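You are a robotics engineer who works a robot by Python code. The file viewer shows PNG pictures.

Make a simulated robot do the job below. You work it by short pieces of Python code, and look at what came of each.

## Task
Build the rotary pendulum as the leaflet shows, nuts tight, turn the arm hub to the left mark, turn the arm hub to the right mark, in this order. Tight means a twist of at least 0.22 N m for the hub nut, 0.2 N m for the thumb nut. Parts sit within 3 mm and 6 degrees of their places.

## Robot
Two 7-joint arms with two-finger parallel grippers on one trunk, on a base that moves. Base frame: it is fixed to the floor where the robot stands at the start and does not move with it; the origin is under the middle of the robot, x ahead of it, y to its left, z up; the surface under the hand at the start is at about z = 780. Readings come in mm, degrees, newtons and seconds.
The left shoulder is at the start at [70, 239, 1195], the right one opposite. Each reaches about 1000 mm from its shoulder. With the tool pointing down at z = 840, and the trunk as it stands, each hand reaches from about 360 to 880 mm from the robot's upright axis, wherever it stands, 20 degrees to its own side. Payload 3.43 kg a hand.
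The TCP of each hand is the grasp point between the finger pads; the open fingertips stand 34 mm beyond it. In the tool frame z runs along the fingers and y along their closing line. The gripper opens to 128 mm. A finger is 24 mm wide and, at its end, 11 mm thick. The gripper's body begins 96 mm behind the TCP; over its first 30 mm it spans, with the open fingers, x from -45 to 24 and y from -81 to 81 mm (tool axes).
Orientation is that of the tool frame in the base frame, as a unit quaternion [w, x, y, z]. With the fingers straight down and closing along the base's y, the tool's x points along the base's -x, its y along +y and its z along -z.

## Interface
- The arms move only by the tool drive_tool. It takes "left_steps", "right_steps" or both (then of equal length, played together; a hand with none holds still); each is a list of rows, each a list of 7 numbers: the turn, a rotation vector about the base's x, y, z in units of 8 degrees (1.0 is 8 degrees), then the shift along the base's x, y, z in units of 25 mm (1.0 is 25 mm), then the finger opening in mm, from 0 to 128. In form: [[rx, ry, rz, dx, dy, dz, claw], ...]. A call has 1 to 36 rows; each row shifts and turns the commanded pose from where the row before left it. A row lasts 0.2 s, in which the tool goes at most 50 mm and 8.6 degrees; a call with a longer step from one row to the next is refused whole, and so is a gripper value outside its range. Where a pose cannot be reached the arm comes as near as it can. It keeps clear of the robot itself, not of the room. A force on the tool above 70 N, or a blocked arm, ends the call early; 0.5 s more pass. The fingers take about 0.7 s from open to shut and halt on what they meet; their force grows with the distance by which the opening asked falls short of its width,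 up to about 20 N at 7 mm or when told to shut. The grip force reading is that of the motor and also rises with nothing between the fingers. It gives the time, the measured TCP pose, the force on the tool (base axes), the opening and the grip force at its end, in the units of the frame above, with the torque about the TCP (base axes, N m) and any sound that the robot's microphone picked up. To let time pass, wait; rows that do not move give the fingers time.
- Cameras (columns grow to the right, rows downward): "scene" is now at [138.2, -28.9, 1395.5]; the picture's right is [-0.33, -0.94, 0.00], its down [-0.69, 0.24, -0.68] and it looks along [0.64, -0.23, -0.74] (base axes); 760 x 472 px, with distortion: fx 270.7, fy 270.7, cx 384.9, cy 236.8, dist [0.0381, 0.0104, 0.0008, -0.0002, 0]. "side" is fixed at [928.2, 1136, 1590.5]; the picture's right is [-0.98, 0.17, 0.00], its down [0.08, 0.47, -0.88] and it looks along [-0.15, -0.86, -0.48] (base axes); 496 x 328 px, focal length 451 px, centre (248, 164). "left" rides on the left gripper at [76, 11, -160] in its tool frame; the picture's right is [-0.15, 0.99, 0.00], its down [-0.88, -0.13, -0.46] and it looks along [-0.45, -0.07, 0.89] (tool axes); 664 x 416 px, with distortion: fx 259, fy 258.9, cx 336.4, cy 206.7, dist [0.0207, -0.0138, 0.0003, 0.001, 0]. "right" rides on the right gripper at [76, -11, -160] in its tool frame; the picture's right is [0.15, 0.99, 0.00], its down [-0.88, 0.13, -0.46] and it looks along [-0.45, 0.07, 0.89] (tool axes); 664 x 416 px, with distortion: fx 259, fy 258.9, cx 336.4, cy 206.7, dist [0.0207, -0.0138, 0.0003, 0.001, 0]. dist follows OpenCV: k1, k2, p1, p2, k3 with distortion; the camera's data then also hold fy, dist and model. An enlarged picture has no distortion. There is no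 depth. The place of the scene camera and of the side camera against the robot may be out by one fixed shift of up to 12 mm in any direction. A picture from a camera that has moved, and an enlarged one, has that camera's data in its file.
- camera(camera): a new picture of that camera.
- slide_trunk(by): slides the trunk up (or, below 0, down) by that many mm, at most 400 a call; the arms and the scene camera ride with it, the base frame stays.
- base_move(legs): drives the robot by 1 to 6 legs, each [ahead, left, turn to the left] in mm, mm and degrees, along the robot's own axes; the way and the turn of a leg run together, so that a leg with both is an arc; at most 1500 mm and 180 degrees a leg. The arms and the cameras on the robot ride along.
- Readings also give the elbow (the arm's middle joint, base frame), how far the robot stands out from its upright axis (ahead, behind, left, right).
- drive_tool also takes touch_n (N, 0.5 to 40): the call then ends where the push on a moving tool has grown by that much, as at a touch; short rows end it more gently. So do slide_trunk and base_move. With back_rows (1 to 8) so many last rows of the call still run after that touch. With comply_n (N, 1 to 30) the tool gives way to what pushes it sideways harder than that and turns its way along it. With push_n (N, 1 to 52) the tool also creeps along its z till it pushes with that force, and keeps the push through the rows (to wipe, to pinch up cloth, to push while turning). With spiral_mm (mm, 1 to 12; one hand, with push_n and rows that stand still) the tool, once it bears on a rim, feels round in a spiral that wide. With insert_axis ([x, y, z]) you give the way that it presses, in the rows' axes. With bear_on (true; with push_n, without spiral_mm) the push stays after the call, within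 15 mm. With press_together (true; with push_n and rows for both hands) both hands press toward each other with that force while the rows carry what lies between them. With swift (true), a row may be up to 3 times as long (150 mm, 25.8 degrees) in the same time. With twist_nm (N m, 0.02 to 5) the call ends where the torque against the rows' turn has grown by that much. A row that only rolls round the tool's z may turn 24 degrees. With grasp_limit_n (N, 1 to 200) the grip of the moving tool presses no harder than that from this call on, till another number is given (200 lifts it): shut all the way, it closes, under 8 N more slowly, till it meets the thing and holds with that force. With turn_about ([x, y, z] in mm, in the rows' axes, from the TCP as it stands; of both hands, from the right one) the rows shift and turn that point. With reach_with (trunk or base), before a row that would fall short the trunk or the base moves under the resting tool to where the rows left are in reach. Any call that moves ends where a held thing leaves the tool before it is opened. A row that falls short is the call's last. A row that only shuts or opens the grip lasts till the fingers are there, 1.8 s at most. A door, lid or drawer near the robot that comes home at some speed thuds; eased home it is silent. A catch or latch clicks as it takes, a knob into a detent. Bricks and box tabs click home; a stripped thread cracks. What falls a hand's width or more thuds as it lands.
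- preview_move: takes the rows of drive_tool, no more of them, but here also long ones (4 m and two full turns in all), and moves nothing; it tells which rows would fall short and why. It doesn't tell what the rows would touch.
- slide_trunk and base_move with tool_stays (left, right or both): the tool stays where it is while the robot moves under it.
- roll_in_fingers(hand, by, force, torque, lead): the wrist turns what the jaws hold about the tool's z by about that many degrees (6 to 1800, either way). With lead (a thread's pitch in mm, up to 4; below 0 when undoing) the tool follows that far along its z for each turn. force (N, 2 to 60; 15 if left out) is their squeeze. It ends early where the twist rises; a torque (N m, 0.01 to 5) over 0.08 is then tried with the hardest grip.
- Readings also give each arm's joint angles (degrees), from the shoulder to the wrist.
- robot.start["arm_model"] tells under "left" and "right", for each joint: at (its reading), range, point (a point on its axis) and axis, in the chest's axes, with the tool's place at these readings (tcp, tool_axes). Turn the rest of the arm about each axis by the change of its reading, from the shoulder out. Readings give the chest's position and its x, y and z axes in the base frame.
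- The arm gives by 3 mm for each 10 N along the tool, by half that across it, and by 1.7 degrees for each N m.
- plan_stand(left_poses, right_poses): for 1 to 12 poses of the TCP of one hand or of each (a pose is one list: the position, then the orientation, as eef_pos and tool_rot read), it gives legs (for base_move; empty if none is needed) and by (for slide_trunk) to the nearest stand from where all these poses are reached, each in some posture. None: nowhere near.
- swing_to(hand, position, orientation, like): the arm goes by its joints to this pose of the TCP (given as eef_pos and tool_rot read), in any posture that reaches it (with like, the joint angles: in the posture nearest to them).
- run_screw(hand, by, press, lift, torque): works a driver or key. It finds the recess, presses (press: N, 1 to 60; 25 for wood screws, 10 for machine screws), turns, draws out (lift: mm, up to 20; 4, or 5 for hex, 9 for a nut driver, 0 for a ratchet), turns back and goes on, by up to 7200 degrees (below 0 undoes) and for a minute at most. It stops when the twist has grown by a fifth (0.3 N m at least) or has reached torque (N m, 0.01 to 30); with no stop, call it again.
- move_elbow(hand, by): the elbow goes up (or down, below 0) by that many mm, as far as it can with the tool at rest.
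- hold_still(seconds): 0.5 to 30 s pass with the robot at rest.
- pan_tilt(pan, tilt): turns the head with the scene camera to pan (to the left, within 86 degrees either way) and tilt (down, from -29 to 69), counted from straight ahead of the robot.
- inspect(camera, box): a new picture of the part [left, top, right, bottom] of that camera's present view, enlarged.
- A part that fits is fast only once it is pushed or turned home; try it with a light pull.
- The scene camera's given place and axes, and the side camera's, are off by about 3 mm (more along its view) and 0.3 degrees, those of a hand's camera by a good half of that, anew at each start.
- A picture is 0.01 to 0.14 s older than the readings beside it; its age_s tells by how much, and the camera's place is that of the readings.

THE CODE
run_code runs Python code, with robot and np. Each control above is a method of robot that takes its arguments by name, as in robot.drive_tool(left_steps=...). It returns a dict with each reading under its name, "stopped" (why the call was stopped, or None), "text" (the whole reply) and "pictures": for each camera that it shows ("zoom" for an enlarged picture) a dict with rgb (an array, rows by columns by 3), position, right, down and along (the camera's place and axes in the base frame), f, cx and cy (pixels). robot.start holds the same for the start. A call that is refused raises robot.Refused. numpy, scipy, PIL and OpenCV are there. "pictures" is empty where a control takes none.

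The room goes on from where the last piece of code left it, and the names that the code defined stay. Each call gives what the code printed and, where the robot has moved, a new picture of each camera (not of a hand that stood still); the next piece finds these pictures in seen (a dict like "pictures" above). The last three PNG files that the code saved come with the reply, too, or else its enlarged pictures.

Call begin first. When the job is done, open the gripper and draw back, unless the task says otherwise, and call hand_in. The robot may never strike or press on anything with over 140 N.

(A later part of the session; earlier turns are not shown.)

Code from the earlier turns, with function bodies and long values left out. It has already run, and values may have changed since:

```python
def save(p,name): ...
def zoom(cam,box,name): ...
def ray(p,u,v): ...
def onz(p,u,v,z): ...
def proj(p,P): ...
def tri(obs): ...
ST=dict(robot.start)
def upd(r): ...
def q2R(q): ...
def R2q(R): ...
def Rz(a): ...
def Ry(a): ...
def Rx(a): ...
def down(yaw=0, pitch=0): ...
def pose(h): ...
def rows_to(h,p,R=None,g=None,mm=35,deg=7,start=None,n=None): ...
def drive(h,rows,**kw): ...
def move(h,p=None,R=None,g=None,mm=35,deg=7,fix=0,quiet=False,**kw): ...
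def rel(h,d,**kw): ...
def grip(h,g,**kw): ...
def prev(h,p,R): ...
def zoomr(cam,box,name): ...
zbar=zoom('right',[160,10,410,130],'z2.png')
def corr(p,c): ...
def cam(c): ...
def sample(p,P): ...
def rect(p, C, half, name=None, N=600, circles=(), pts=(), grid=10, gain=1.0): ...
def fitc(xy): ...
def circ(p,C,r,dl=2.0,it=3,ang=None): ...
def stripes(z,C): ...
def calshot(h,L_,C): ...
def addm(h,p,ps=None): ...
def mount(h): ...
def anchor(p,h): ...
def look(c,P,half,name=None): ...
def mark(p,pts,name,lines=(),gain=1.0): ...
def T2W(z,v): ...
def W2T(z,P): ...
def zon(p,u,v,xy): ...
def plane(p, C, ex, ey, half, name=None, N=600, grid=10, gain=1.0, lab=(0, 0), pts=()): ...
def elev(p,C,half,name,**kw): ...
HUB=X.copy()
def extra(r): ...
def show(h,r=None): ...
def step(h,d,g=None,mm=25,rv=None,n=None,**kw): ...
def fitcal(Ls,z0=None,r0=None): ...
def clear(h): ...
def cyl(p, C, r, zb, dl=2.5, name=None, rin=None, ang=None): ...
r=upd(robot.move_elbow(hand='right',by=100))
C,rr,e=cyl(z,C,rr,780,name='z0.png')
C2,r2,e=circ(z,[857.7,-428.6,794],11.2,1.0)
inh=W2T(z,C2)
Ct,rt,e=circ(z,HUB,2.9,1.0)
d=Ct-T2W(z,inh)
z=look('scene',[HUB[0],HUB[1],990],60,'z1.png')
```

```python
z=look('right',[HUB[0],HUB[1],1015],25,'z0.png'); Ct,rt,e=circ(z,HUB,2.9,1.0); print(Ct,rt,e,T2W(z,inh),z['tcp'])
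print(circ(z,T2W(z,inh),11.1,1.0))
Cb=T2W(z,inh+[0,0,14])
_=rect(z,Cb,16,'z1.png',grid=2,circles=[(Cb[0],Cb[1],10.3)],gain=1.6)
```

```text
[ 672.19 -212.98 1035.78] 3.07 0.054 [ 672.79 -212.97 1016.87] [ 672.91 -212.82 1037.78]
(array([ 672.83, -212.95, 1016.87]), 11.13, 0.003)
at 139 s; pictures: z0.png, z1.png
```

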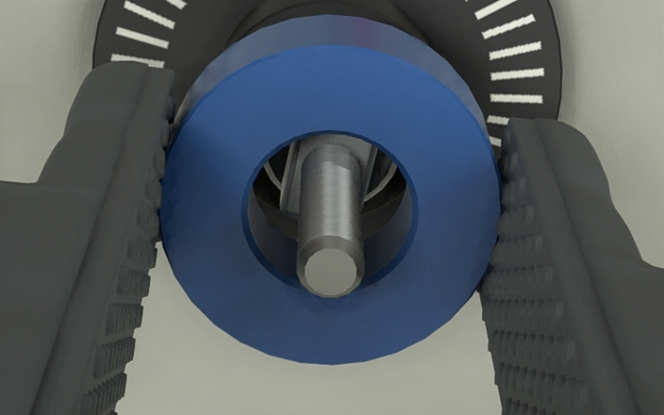

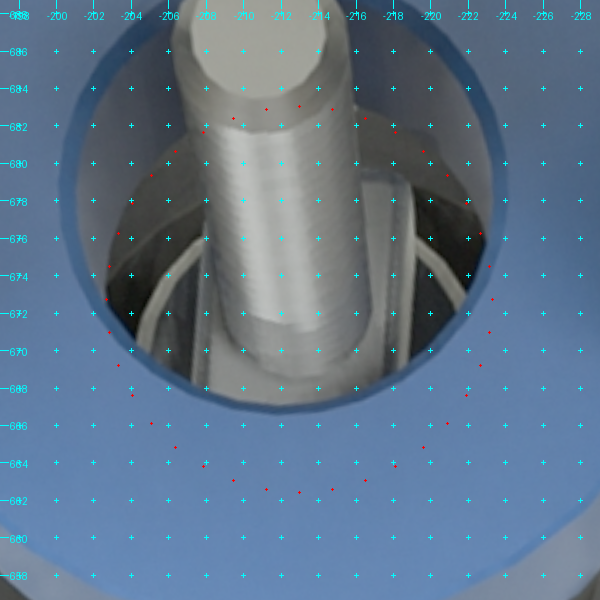

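```python
step('right',[-0.9,-0.1,1.5])
z=look('right',[HUB[0],HUB[1],1015],25); Ct,rt,e=circ(z,HUB,2.9,1.0); print(Ct,rt,e,T2W(z,inh),z['tcp'])
step('right',[0,0,-26],mm=2,touch_n=4); show('right')
z=look('scene',[HUB[0],HUB[1],990],60,'z1.png')
```

```text
[ 673.14 -213.56 1035.78] 2.99 0.006 [ 673.01 -213.52 1018.69] [ 673.09 -213.35 1039.6 ]
   >> stopped in row 13 (right hand): the force on the tool changed by as much as was asked; the commanded pose now lies on the row's line, as far along as the tool got
right p [ 673.1 -212.  1016.8] z [-0.004, -0.002, -1.0] yaw -0.2 F [-1.2, -0.1, 1.0] T [-0.02, 0.01, 0.0] w 42.4 gf 19.4
at 143 s; pictures: scene, right, side, z1.png
```

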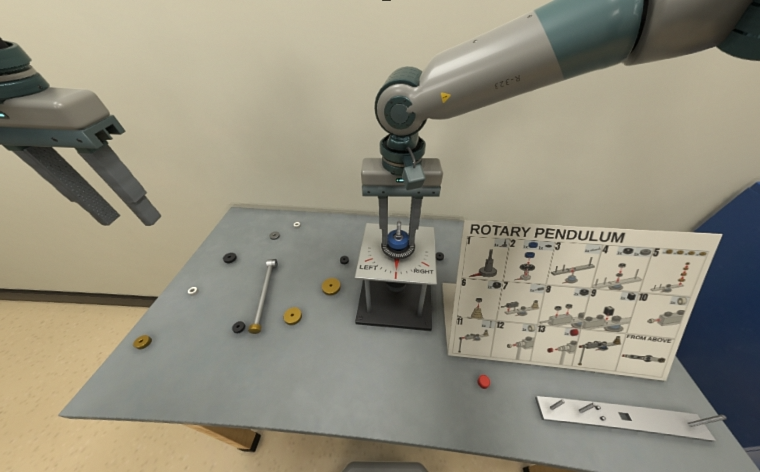

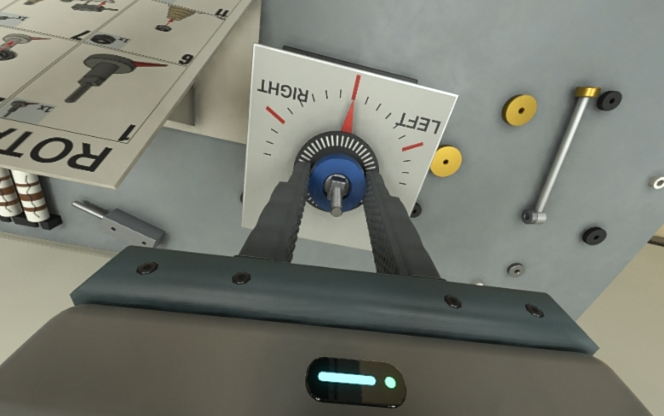

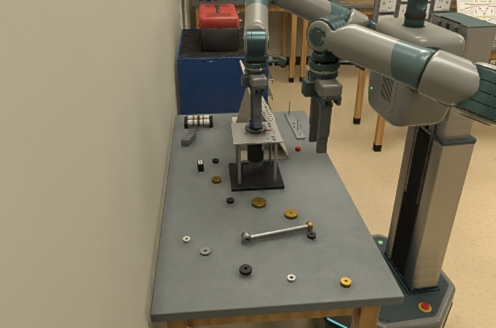

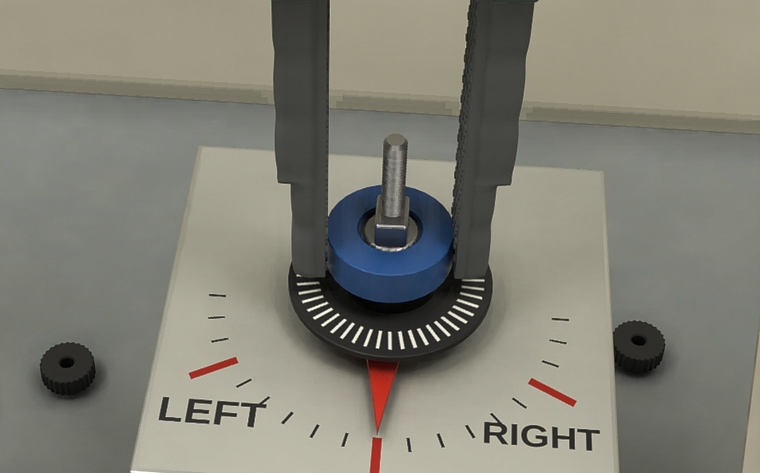

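```python
grip('right',62); step('right',[0,0,85],mm=15)
zH=look('right',[HUB[0],HUB[1],1000],40,'z0.png'); print(circ(zH,[HUB[0],HUB[1],995],21.7,1.5),circ(zH,HUB,2.9,1.0))
move('right',[520,-400,1180],down(-45),quiet=True)
prev('right',[410,-630,1100],down(-95))
move('right',[410,-630,1100],down(-95))
prev('right',[410,-630,815],down(-95))
```

```text
right p [ 673.3 -211.9 1016.9] z [-0.006, -0.002, -1.0] yaw -0.2 F [0.1, -0.6, -0.3] T [0.01, 0.01, 0.02] w 61.3 gf 0.0
(array([ 671.73, -212.72,  995.  ]), 21.87, 0.042) (array([ 671.67, -213.06, 1035.78]), 2.98, 0.001)
every row is in reach
right p [ 409.6 -630.8 1101.6] z [-0.003, 0.0, -1.0] yaw -94.9 F [-0.4, 0.2, 0.3] T [-0.01, -0.01, -0.01] w 61.3 gf 0.0
right hand would fall short: row 1, 2, 3, 4, 5 (row 1: joint 4 at its end (1 is at the shoulder); short by 16.0 mm and 0.0 degrees; another posture of the arm reaches the last pose; with reach_with the robot looks for a place from which the rows are in reach)
at 150 s; pictures: scene, right, side, z0.png
```

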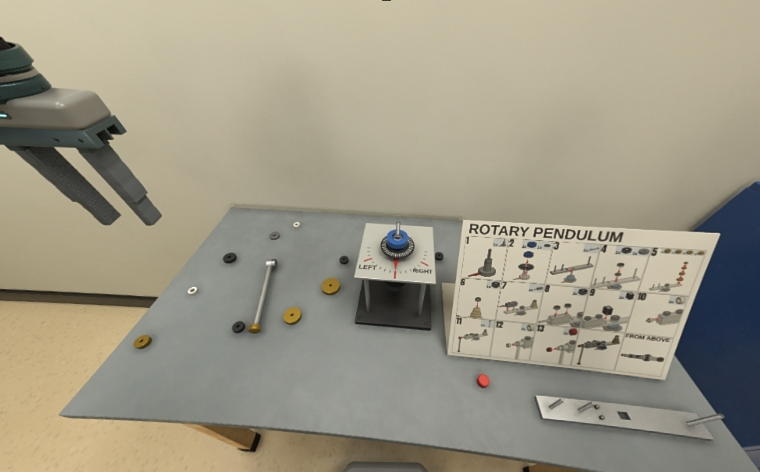

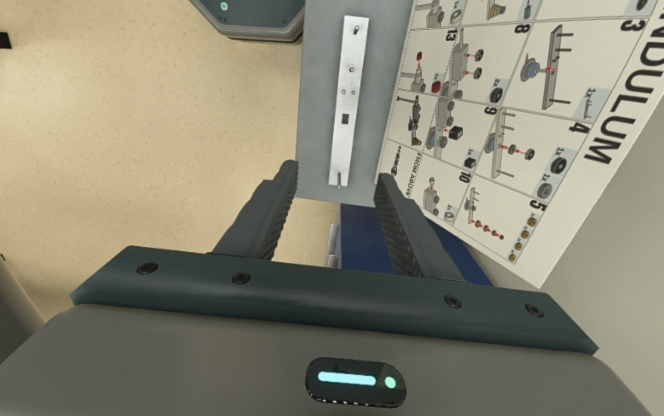

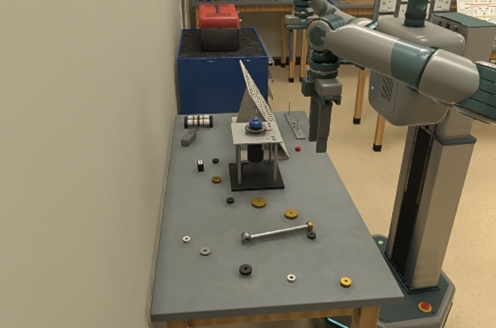

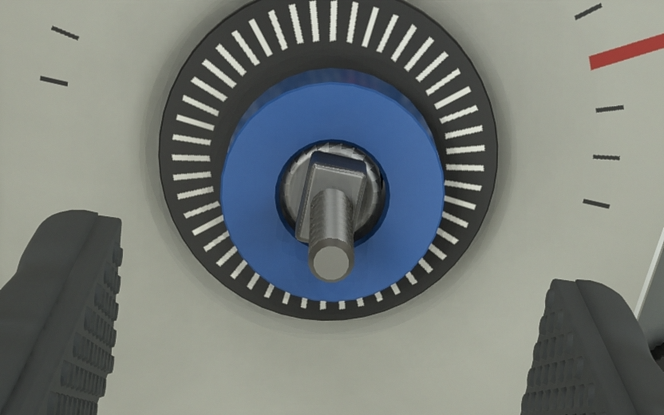

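```python
r=upd(robot.base_move(legs=[[-110,0,0]])); extra(r); print(ST['robot x, y, heading'])
move('right',[410,-635,1100],down(-95),g=70,quiet=True)
prev('right',[410,-635,815],down(-95))
move('right',[410,-635,930],down(-95)); print(ST['right_elbow'],ST['right_joint angles'])
f=anchor(cam('right'),'right')
zb1=look('right',[410,-630,788],150)
_=rect(f,[410,-630,788],170,'z0.png',N=1000,grid=20)
```

```text
[10.9, -192.1, 0.1]
every row is in reach
right p [ 410.6 -631.4  932.2] z [-0.001, -0.001, -1.0] yaw -95.0 F [0.0, 0.4, 0.3] T [0.0, -0.04, 0.01] w 69.3 gf 0.0
[157.7, -852.2, 1213.4] [119.3, 83.5, -126.5, 131.5, -92.6, 82.4, -37.8]
at 155 s; pictures: scene, right, left, side, z0.png
```

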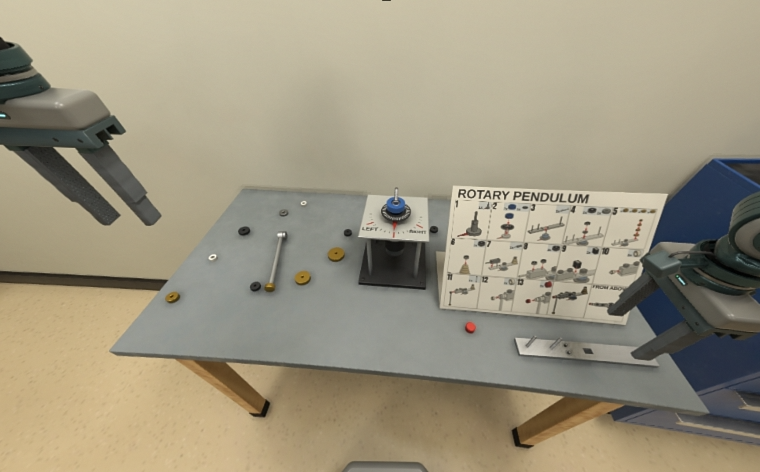

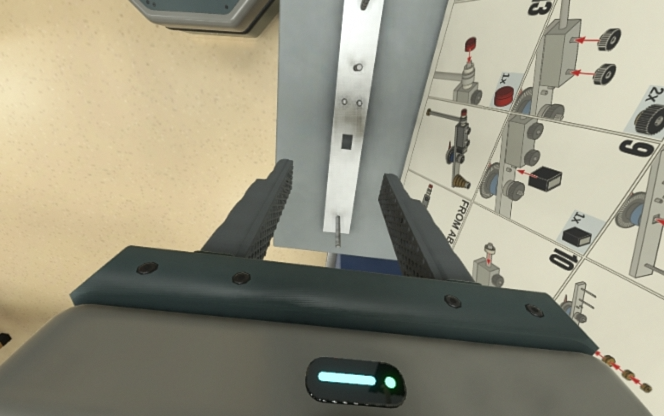

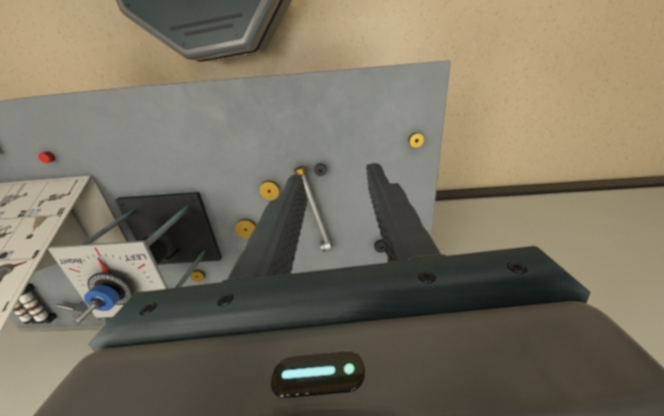

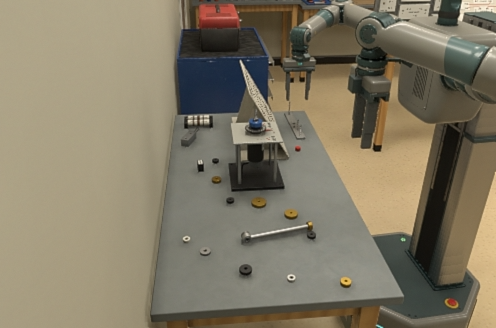

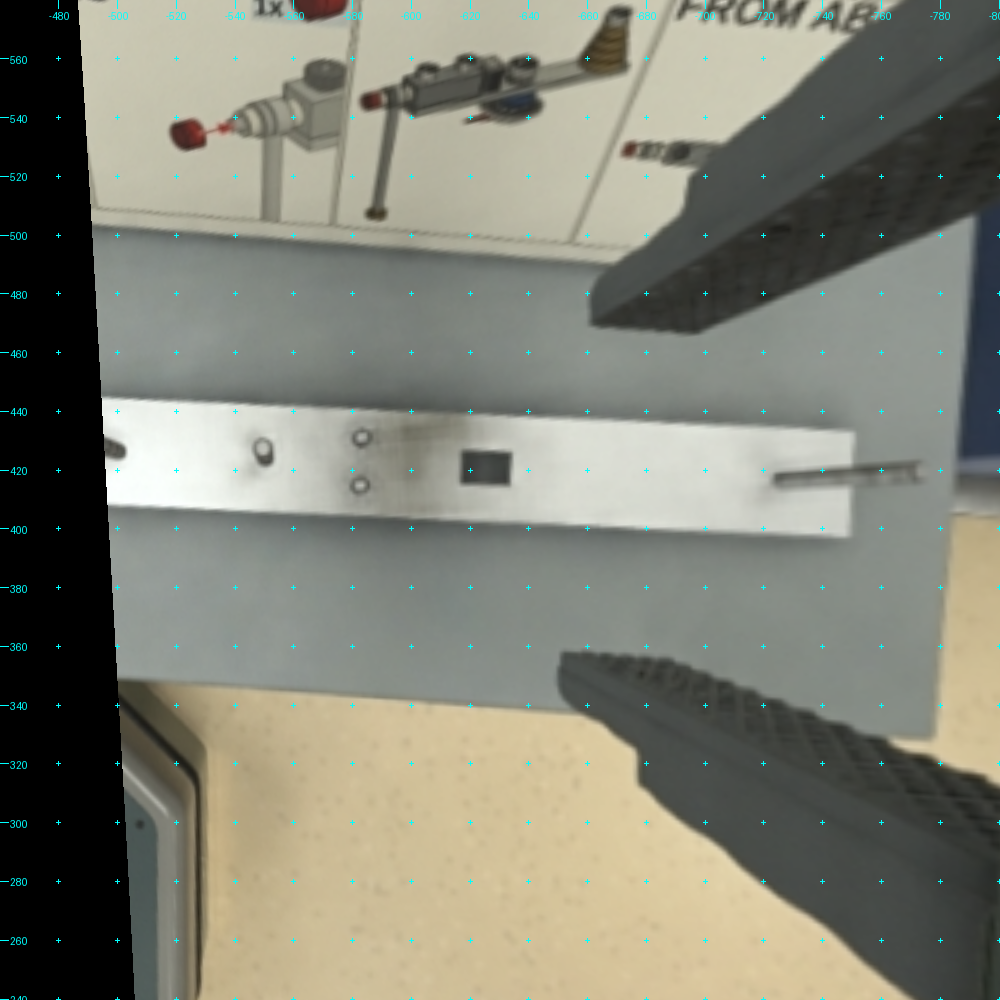

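```python
move('right',[421,-615,850],down(-92.6),g=60)
zb2=look('right',[421,-610,790],45,'z0.png')
_=rect(zb2,[421,-610,790],40,'z1.png',N=800,grid=5)
# earlier oblique view: hole corners and stud feet/tips
for zz in (788,790):
    print(zz,[onz(zbar,u,v,zz)[:2] for u,v in [(303,177),(340,187),(339,211),(304,202)]])
for n,(ft,tp) in dict(long=((102,148),(39,217)),in_=((476,226),(471,281)),out=((579,248),(581,303)),pin1=((414,197),(411,204)),pin2=((410,231),(408,238))).items():
    F=onz(zbar,*ft,789); print(n,F,zon(zbar,*tp,F[:2]))
print([onz(zbar,u,v,789) for u,v in [(34,92),(630,221),(605,291),(55,181)]], zon(zbar,44,84,onz(zbar,34,92,789)[:2]))
```

```text
right p [ 420.  -614.4  848. ] z [-0.001, 0.004, -1.0] yaw -92.4 F [0.5, 1.1, -0.3] T [0.03, -0.02, 0.02] w 60.5 gf 0.0
788 [array([ 413.89, -635.3 ]), array([ 415.57, -618.11]), array([ 426.77, -618.76]), array([ 425.28, -635.46])]
790 [array([ 412.99, -634.82]), array([ 414.65, -617.73]), array([ 425.79, -618.38]), array([ 424.31, -634.98])]
long [ 415.65 -726.92  789.  ] [ 416.28 -726.35  854.76]
in_ [ 422.54 -552.55  789.  ] [ 422.52 -551.66  839.05]
out [ 424.81 -501.28  789.  ] [ 424.99 -501.85  838.07]
pin1 [ 413.98 -583.2   789.  ] [ 413.88 -583.72  796.58]
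pin2 [ 430.21 -584.03  789.  ] [ 430.19 -584.14  796.07]
[array([ 396.99, -750.64,  789.  ]), array([ 408.29, -481.04,  789.  ]), array([ 444.35, -482.52,  789.  ]), array([ 434.49, -754.12,  789.  ])] [ 396.96 -750.66  779.2 ]
at 156 s; pictures: scene, right, side, z0.png, z1.png
```

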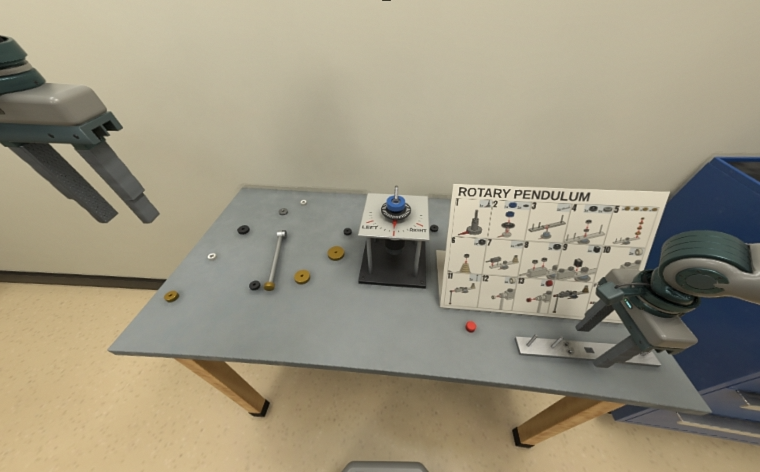

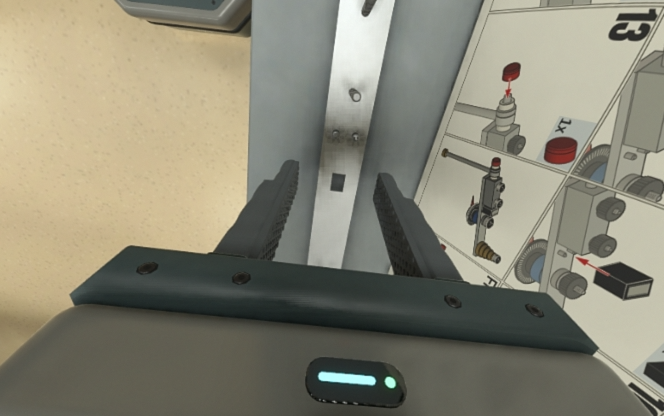

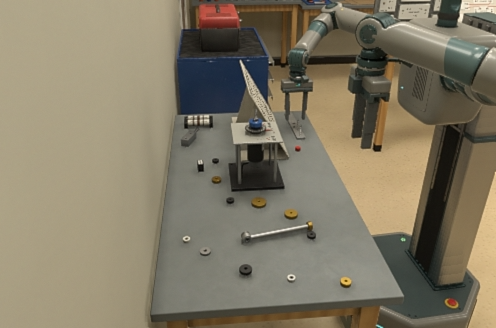

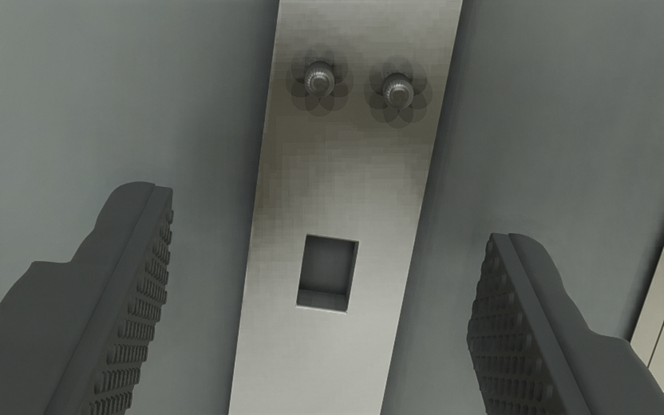

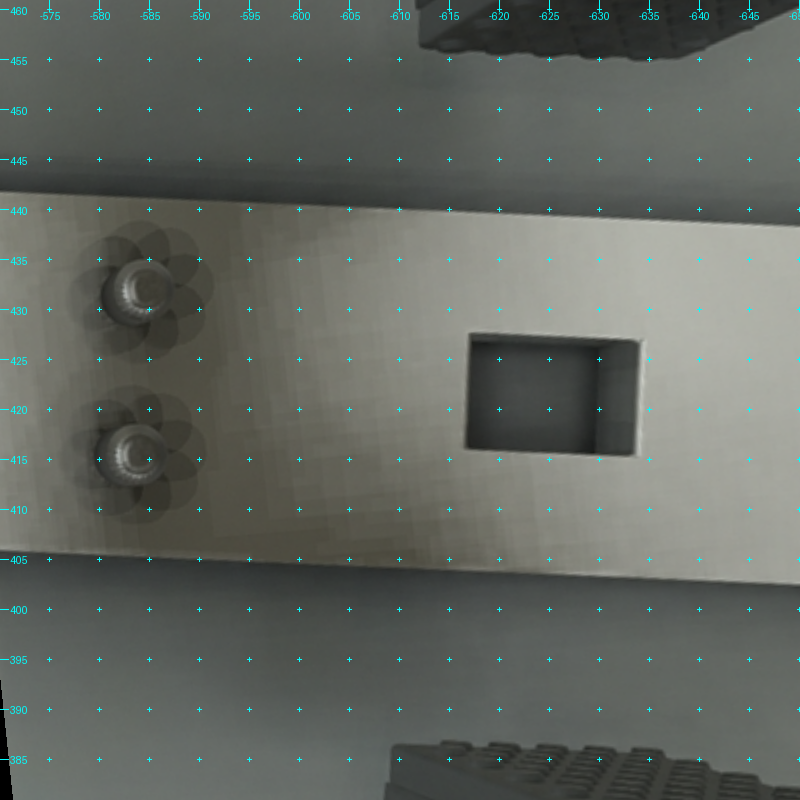

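```python
step('right',[422.0-zb2['tcp'][0],-614.5-zb2['tcp'][1],825-zb2['tcp'][2]],g=52)
step('right',[0,0,815.5-pose('right')[0][2]],mm=4,touch_n=4); show('right')
grip('right',0)
zb3=look('right',[421,-615,790],35)
_=rect(zb3,[421,-620,790],25,'z0.png',grid=5); print(zb3['tcp'])
step('right',[0,0,40],mm=8); r=upd(robot.hold_still(seconds=1)); show('right'); print(ST['right_mean force'])
z=look('scene',[421,-615,830],110,'z1.png')
zb4=look('right',[421,-615,830],35)
_=plane(zb4,T2W(zb4,W2T(zb3,[421,-620,790])),[0,-1,0],[1,0,0],25,'z2.png',grid=5,lab=(620,421))
```

```text
right p [ 424.2 -614.8  814.4] z [0.0, 0.006, -1.0] yaw -92.4 F [1.4, -0.4, -0.7] T [0.0, 0.0, -0.02] w 51.5 gf 0.2
right p [ 424.1 -614.9  814.3] z [-0.003, 0.006, -1.0] yaw -92.4 F [0.5, 0.2, -0.3] T [-0.13, 0.05, 0.04] w 35.8 gf 19.6
[ 423.55 -614.94  814.95]
right p [ 424.5 -616.5  855.8] z [-0.003, 0.006, -1.0] yaw -92.4 F [0.1, -0.1, -2.7] T [-0.01, -0.03, 0.01] w 35.8 gf 20.1
[0.08, -0.23, -3.24]
at 162 s; pictures: scene, right, side, z0.png, z1.png, z2.png
```

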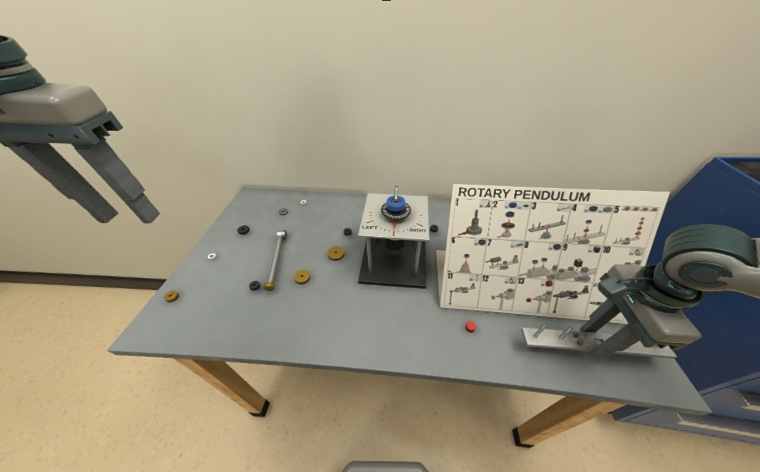

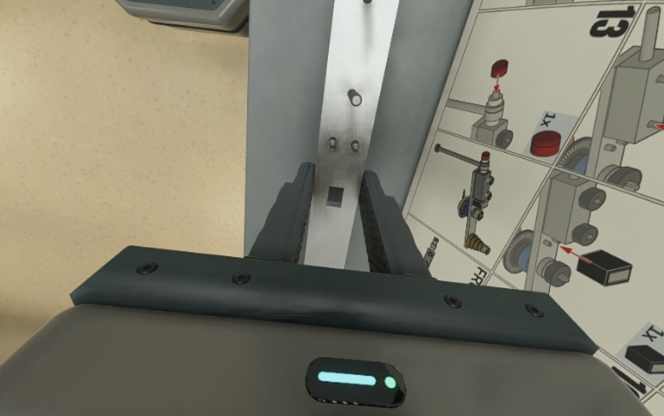

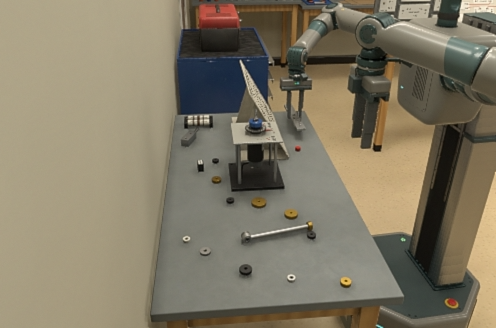

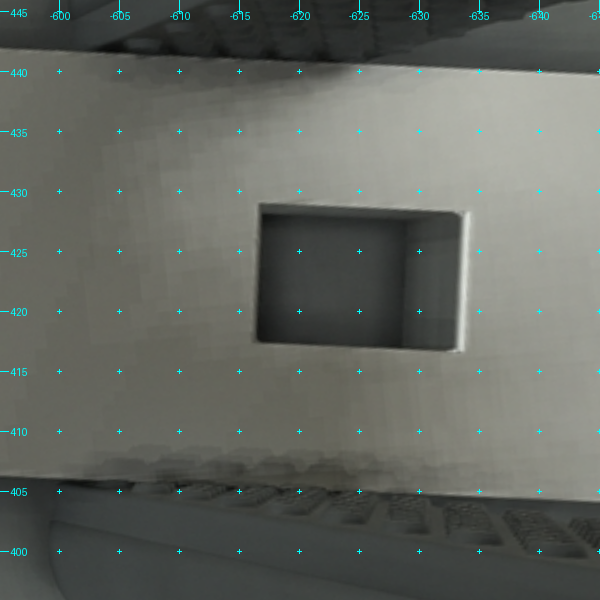

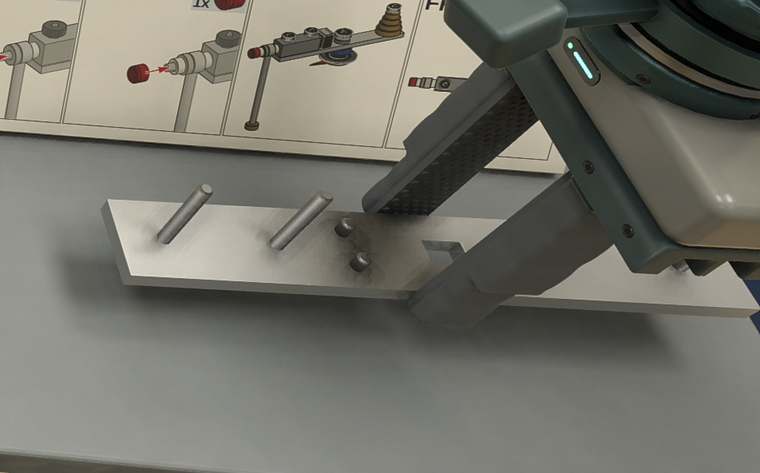

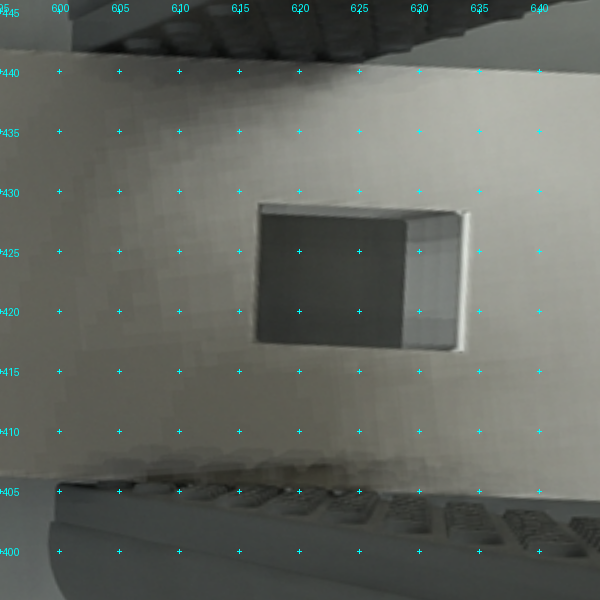

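```python
inh=W2T(zb3,[422.9,-625.2,790]); print(inh)
move('right',[430,-600,1140],down(-92.4),mm=25,quiet=True)
move('right',[600,-330,1140],down(-30),mm=25,deg=5,quiet=True)
Rb=down(-4.6)
move('right',np.array([HUB[0],HUB[1],1075])-Rb.apply(inh),Rb,mm=20,deg=4,fix=1)
z=look('right',[HUB[0]-10,HUB[1],1010],60,'z0.png')
_=rect(z,[HUB[0]-20,HUB[1],955.3],90,'z1.png',N=800)
```

```text
[-10.44  -0.13  24.88]
right p [ 662.3 -211.4 1099.2] z [0.004, -0.0, -1.0] yaw -4.6 F [0.0, 0.8, -3.6] T [-0.01, 0.04, 0.0] w 35.8 gf 19.6
at 172 s; pictures: scene, right, side, z0.png, z1.png
```

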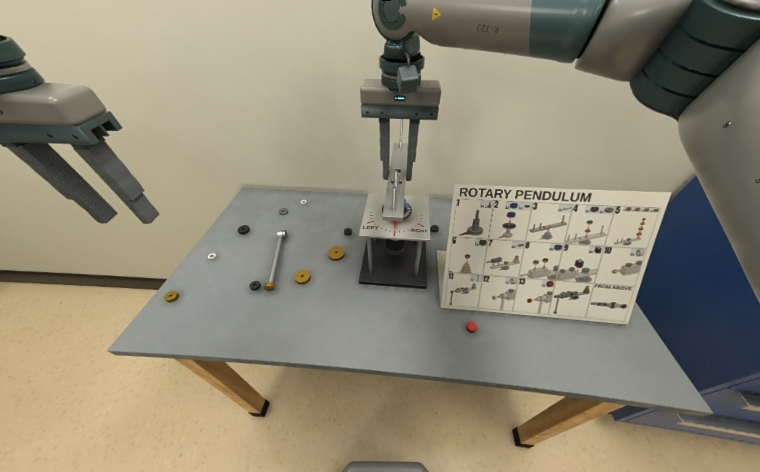

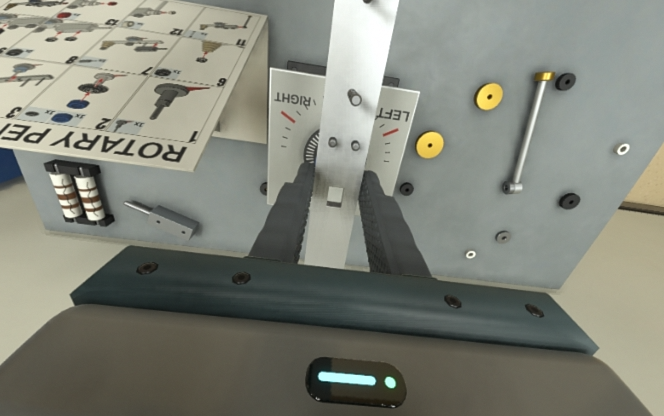

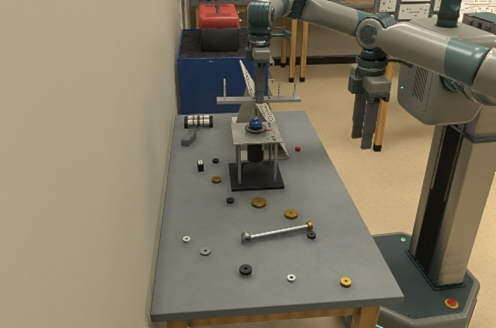

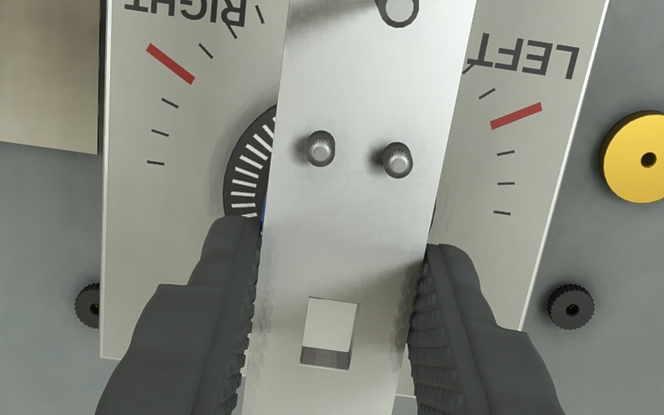

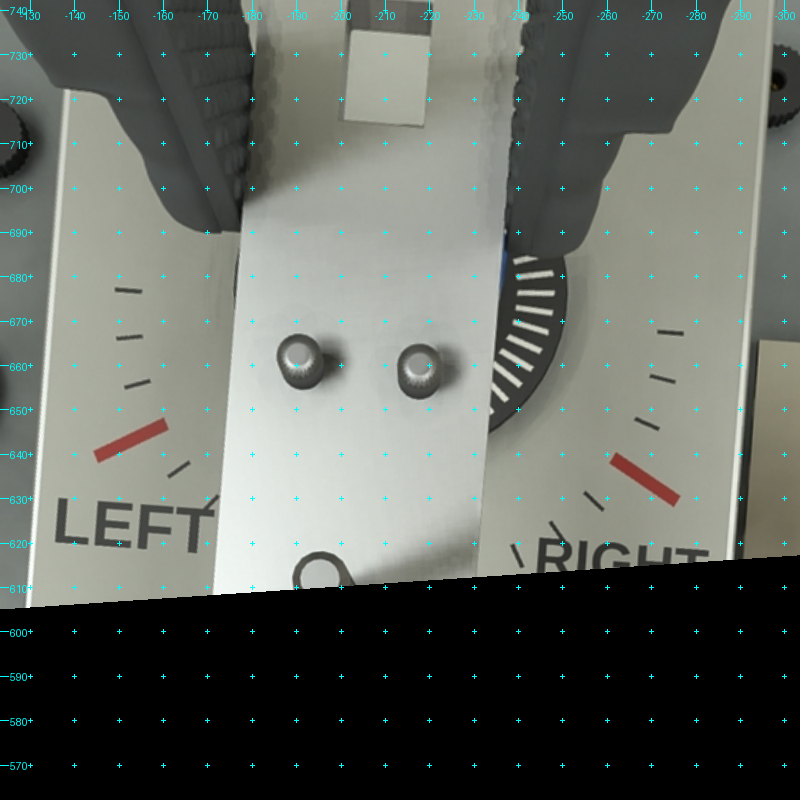

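```python
H=T2W(z,inh); print(H)
step('right',[672.3-H[0],-213.3-H[1],1050-H[2]],mm=10)
z=look('right',HUB,25); H=T2W(z,inh); print(H)
step('right',[672.3-H[0],-213.3-H[1],0])
step('right',[0,0,1034-H[2]],mm=2,touch_n=3); show('right')
z=look('right',HUB,25,'z0.png'); H=T2W(z,inh); print(H,circ(z,HUB,2.9,1.2))
_=rect(z,H,15,'z1.png',grid=2,pts=[H[:2]])
```

```text
[ 672.75 -212.73 1074.58]
[ 669.94 -212.11 1050.6 ]
right p [ 664.8 -211.8 1059. ] z [0.004, -0.0, -1.0] yaw -4.6 F [0.4, 0.3, -2.3] T [0.0, -0.01, 0.0] w 35.8 gf 20.4
[ 674.8  -212.75 1033.95] (array([ 672.  , -211.97, 1035.78]), 2.96, 0.019)
at 176 s; pictures: scene, right, side, z0.png, z1.png
```

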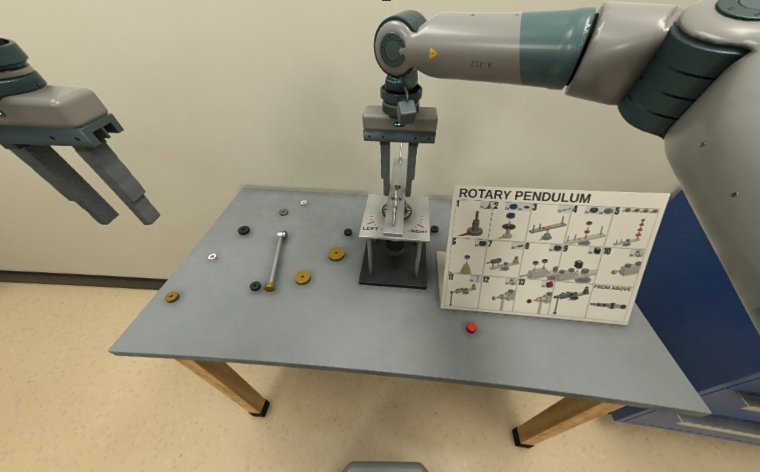

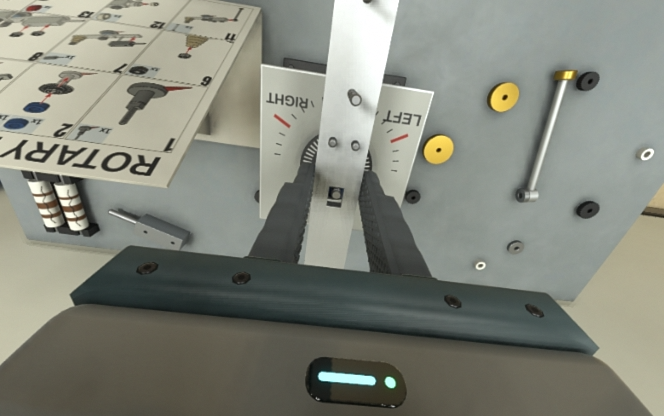

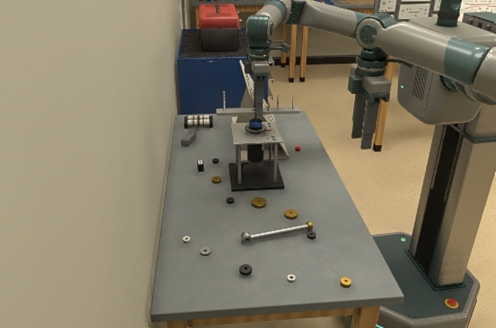

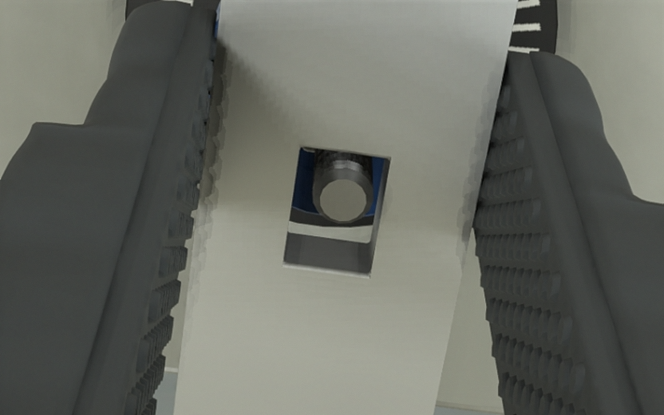

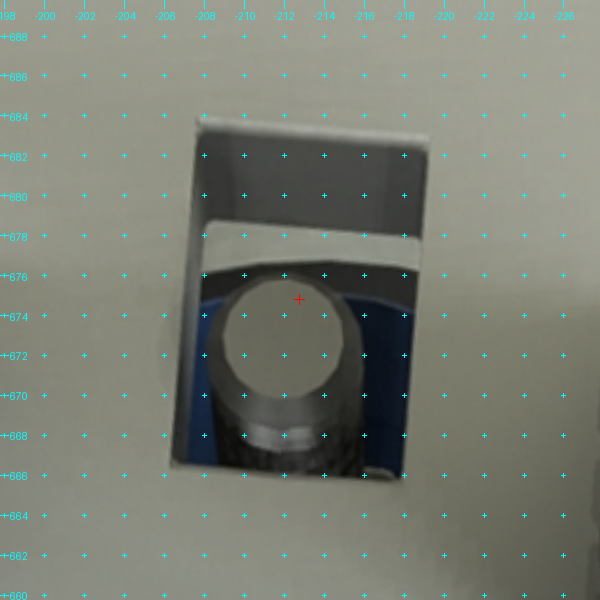

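```python
def tipfit(z,P,r=2.95,dl=1.5):
    Ct,rt,e=circ(z,P,r,dl); return Ct,rt,e
def servo(h,inh,P,r=2.95,tol=0.3,n=4,dz=None,half=25):
    for i in range(n):
        z=look(h,P,half); H=T2W(z,inh); Ct,rt,e=tipfit(z,P,r); d=Ct-H
        print('  tip',Ct,rt,e,'held',H,'d',d[:2])
        if np.linalg.norm(d[:2])<tol or abs(rt-r)>0.35 or np.linalg.norm(d[:2])>5: break
        step(h,[d[0]*0.85,d[1]*0.85,0])
    return z
step('right',[-2.3,0.7,0]); step('right',[0,0,-15],mm=2,touch_n=3)
z=servo('right',inh,[672.3,-212.8,1035.8]); show('right'); save(z,'z0.png')
```

```text
tip [ 672.54 -212.5  1035.8 ] 3.1 0.071 held [ 671.75 -212.08 1019.33] d [ 0.79 -0.42]
  tip [ 672.11 -212.65 1035.8 ] 3.09 0.069 held [ 671.84 -213.04 1018.85] d [0.27 0.39]
  tip [ 672.08 -212.55 1035.8 ] 3.09 0.068 held [ 671.78 -213.14 1018.79] d [0.29 0.58]
  tip [ 672.48 -212.94 1035.8 ] 3.1 0.07 held [ 673.21 -213.55 1019.18] d [-0.73  0.61]
right p [ 661.7 -211.  1044.1] z [0.004, -0.0, -1.0] yaw -4.6 F [0.1, -0.1, -4.0] T [-0.06, -0.01, -0.01] w 35.8 gf 19.5
at 180 s; pictures: scene, right, side, z0.png
```

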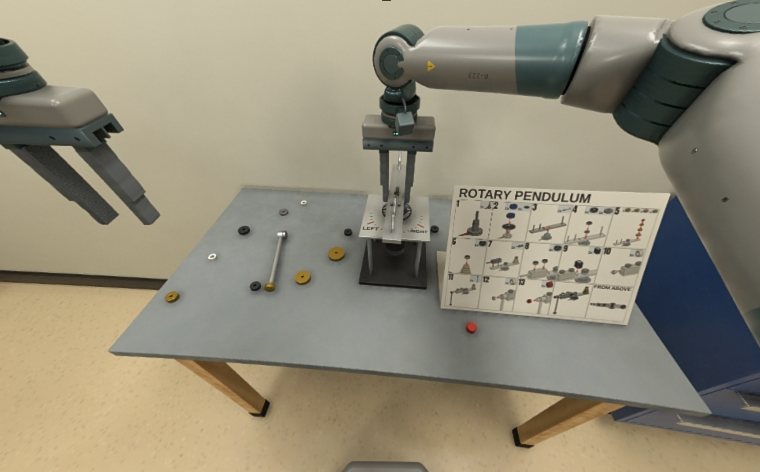

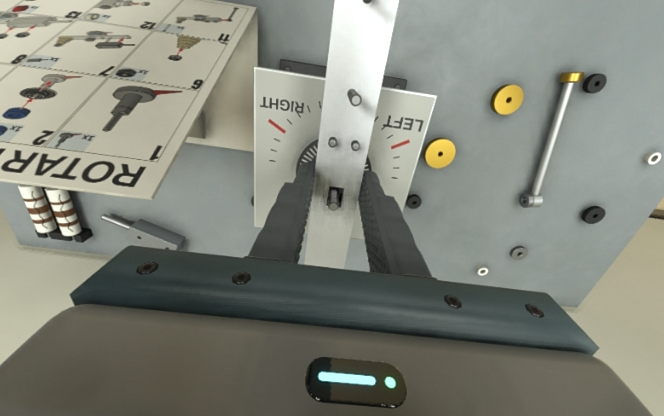

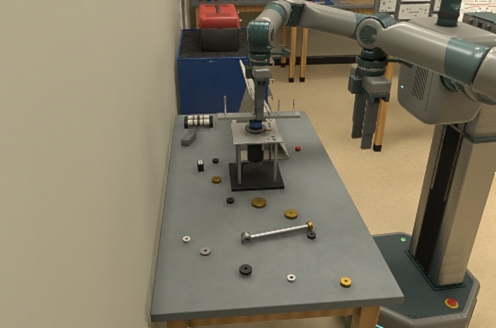

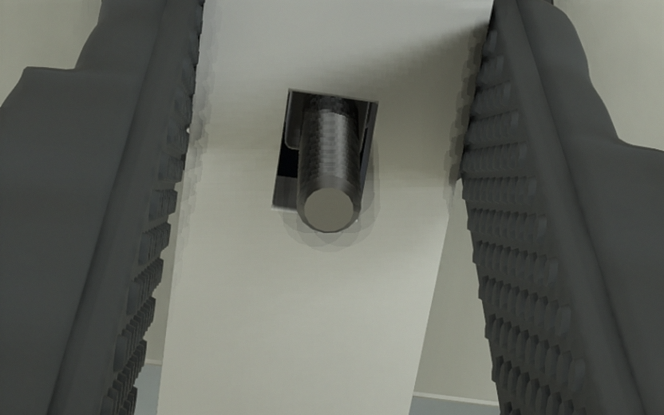

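```python
step('right',[0,0,-18],mm=1.5,touch_n=4); show('right')
z=look('right',HUB,25,'z0.png'); H=T2W(z,inh); print(H,circ(z,HUB,2.9,1.2))
_=rect(z,H,15,'z1.png',grid=2,pts=[H[:2]])
z=look('side',[HUB[0],HUB[1],1000],110,'z2.png')
```

```text
>> stopped in row 7 (right hand): the force on the tool changed by as much as was asked; the commanded pose now lies on the row's line, as far along as the tool got
right p [ 661.8 -211.4 1037.8] z [0.004, -0.004, -1.0] yaw -4.6 F [-0.9, -2.2, -2.8] T [-0.04, 0.04, 0.02] w 35.8 gf 19.9
[ 672.22 -212.38 1012.55] (array([ 672.61, -212.64, 1035.78]), 3.07, 0.072)
at 182 s; pictures: scene, right, side, z0.png, z1.png, z2.png
```

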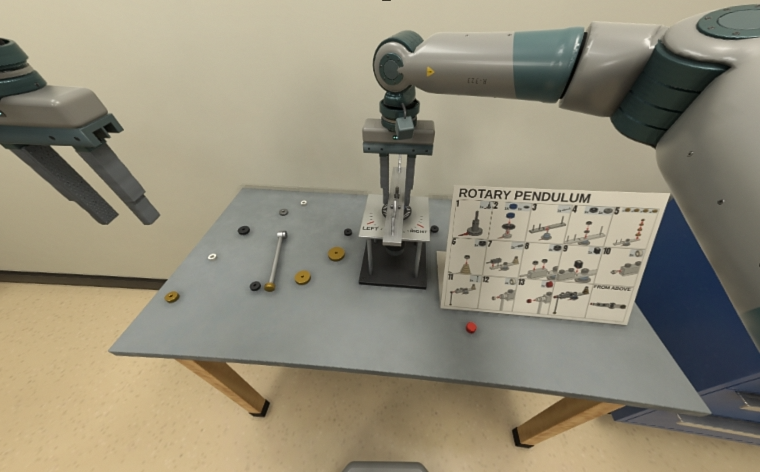

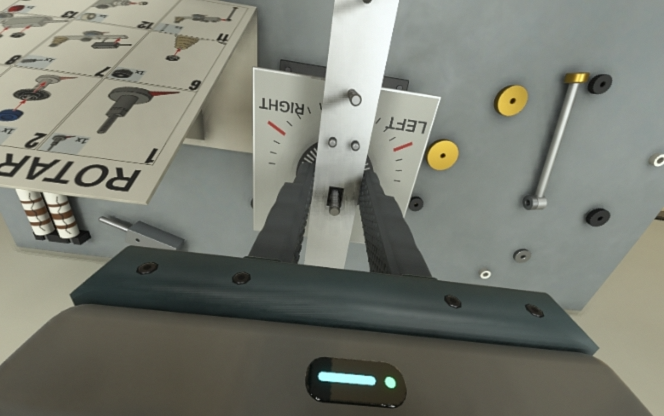

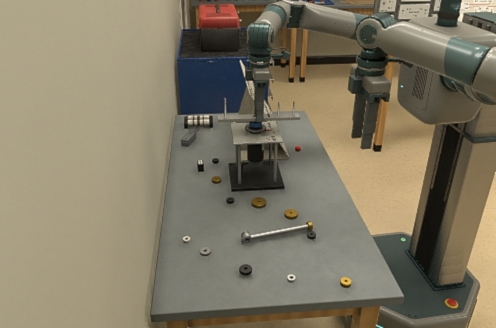

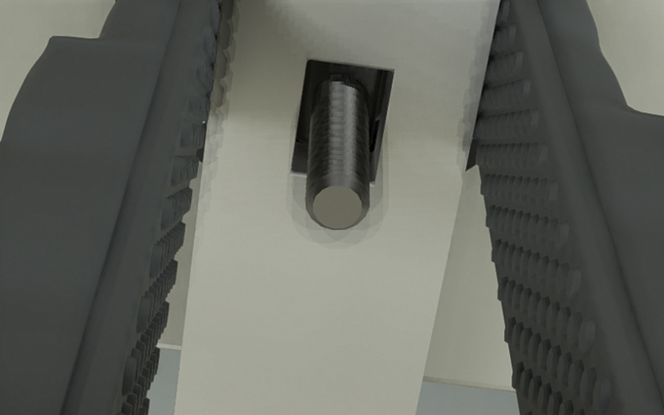

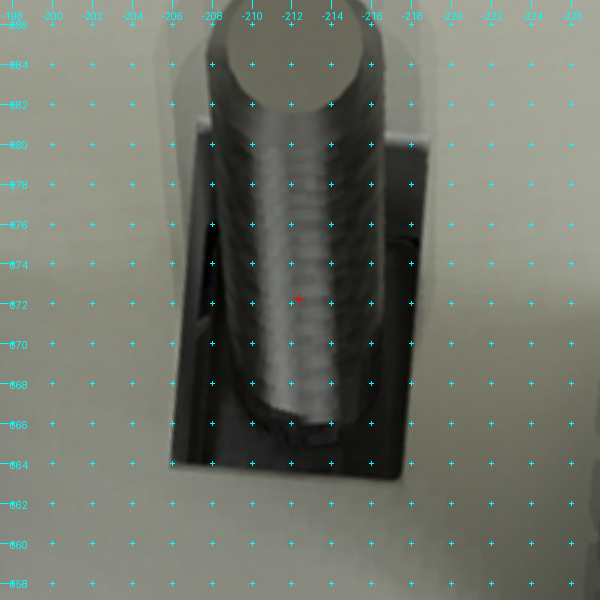

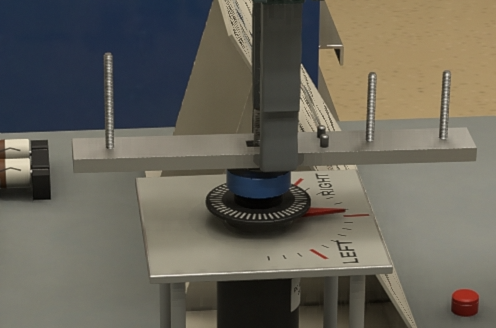

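```python
step('right',[-0.1,-0.6,0]); show('right')
step('right',[0,0,-11],mm=1,touch_n=7); show('right')
z=look('right',HUB,25,'z0.png'); H=T2W(z,inh); print(H)
z=look('side',[HUB[0],HUB[1],1000],110,'z2.png')
```

```text
right p [ 661.8 -211.3 1037.8] z [0.002, -0.004, -1.0] yaw -4.6 F [-2.3, -1.5, -4.4] T [-0.1, 0.04, 0.04] w 35.8 gf 19.9
   >> stopped in row 11 (right hand): the force on the tool changed by as much as was asked; the commanded pose now lies on the row's line, as far along as the tool got
right p [ 662.5 -210.2 1031. ] z [0.004, -0.002, -1.0] yaw -4.6 F [-0.1, -0.4, -2.4] T [-0.04, 0.02, 0.02] w 35.8 gf 20.0
[ 672.67 -212.26 1005.66]
at 185 s; pictures: scene, right, side, z0.png, z2.png
```

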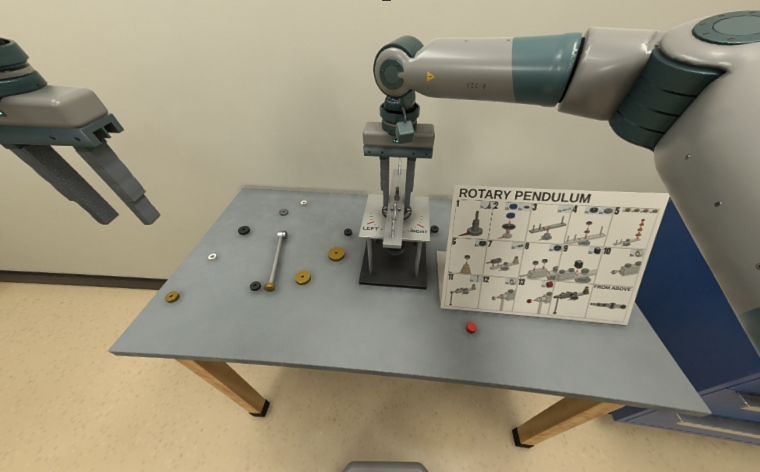

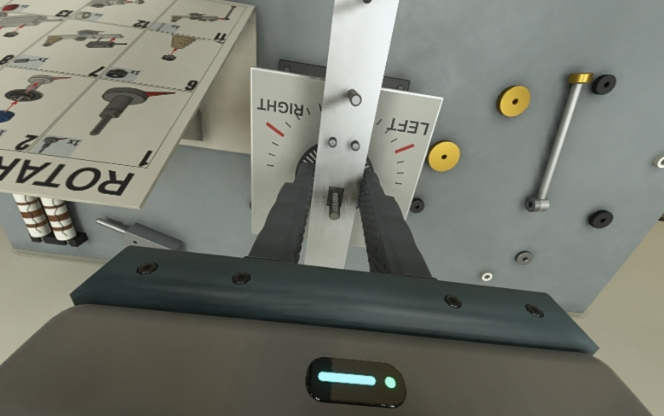

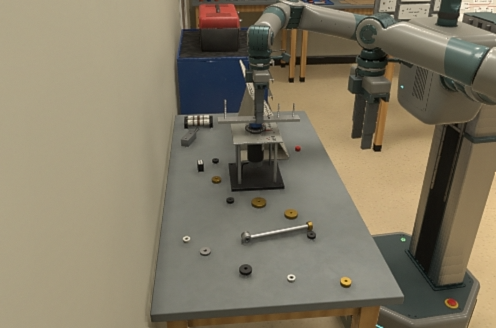

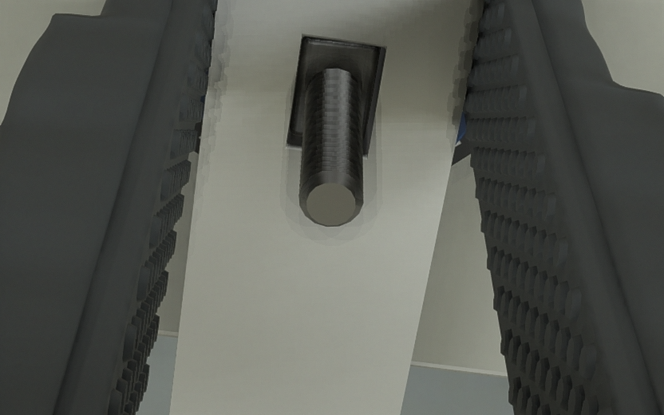

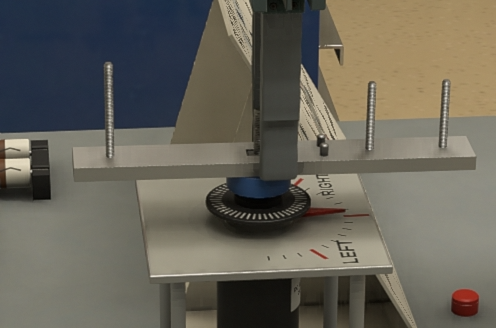

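```python
grip('right',56); step('right',[0,0,90],mm=15)
z=look('right',[660,-213,1005],70,'z0.png')
move('right',[620,-300,1190],down(0),quiet=True)
move('right',[500,-480,1190],down(0),quiet=True)
r=upd(robot.base_move(legs=[[125,0,0]])); extra(r); print(ST['robot x, y, heading'])
move('left',[800,170,1050],down(0),g=60,quiet=True)
move('left',[872,160,860],down(0))
z=look('left',[878,163,788],30); _=rect(z,[878,163,788],30,'z1.png')
```

```text
right p [ 662.8 -210.  1031.4] z [0.002, -0.004, -1.0] yaw -4.6 F [0.2, 0.9, 0.8] T [0.0, 0.03, -0.01] w 55.7 gf 0.0
[140.9, -188.5, -0.2]
left p [869.4 161.2 858.7] z [-0.002, 0.004, -1.0] yaw 0.2 F [0.5, -1.1, 0.5] T [0.01, 0.01, 0.05] w 59.6 gf 0.1
at 198 s; pictures: scene, right, left, side, z0.png, z1.png
```

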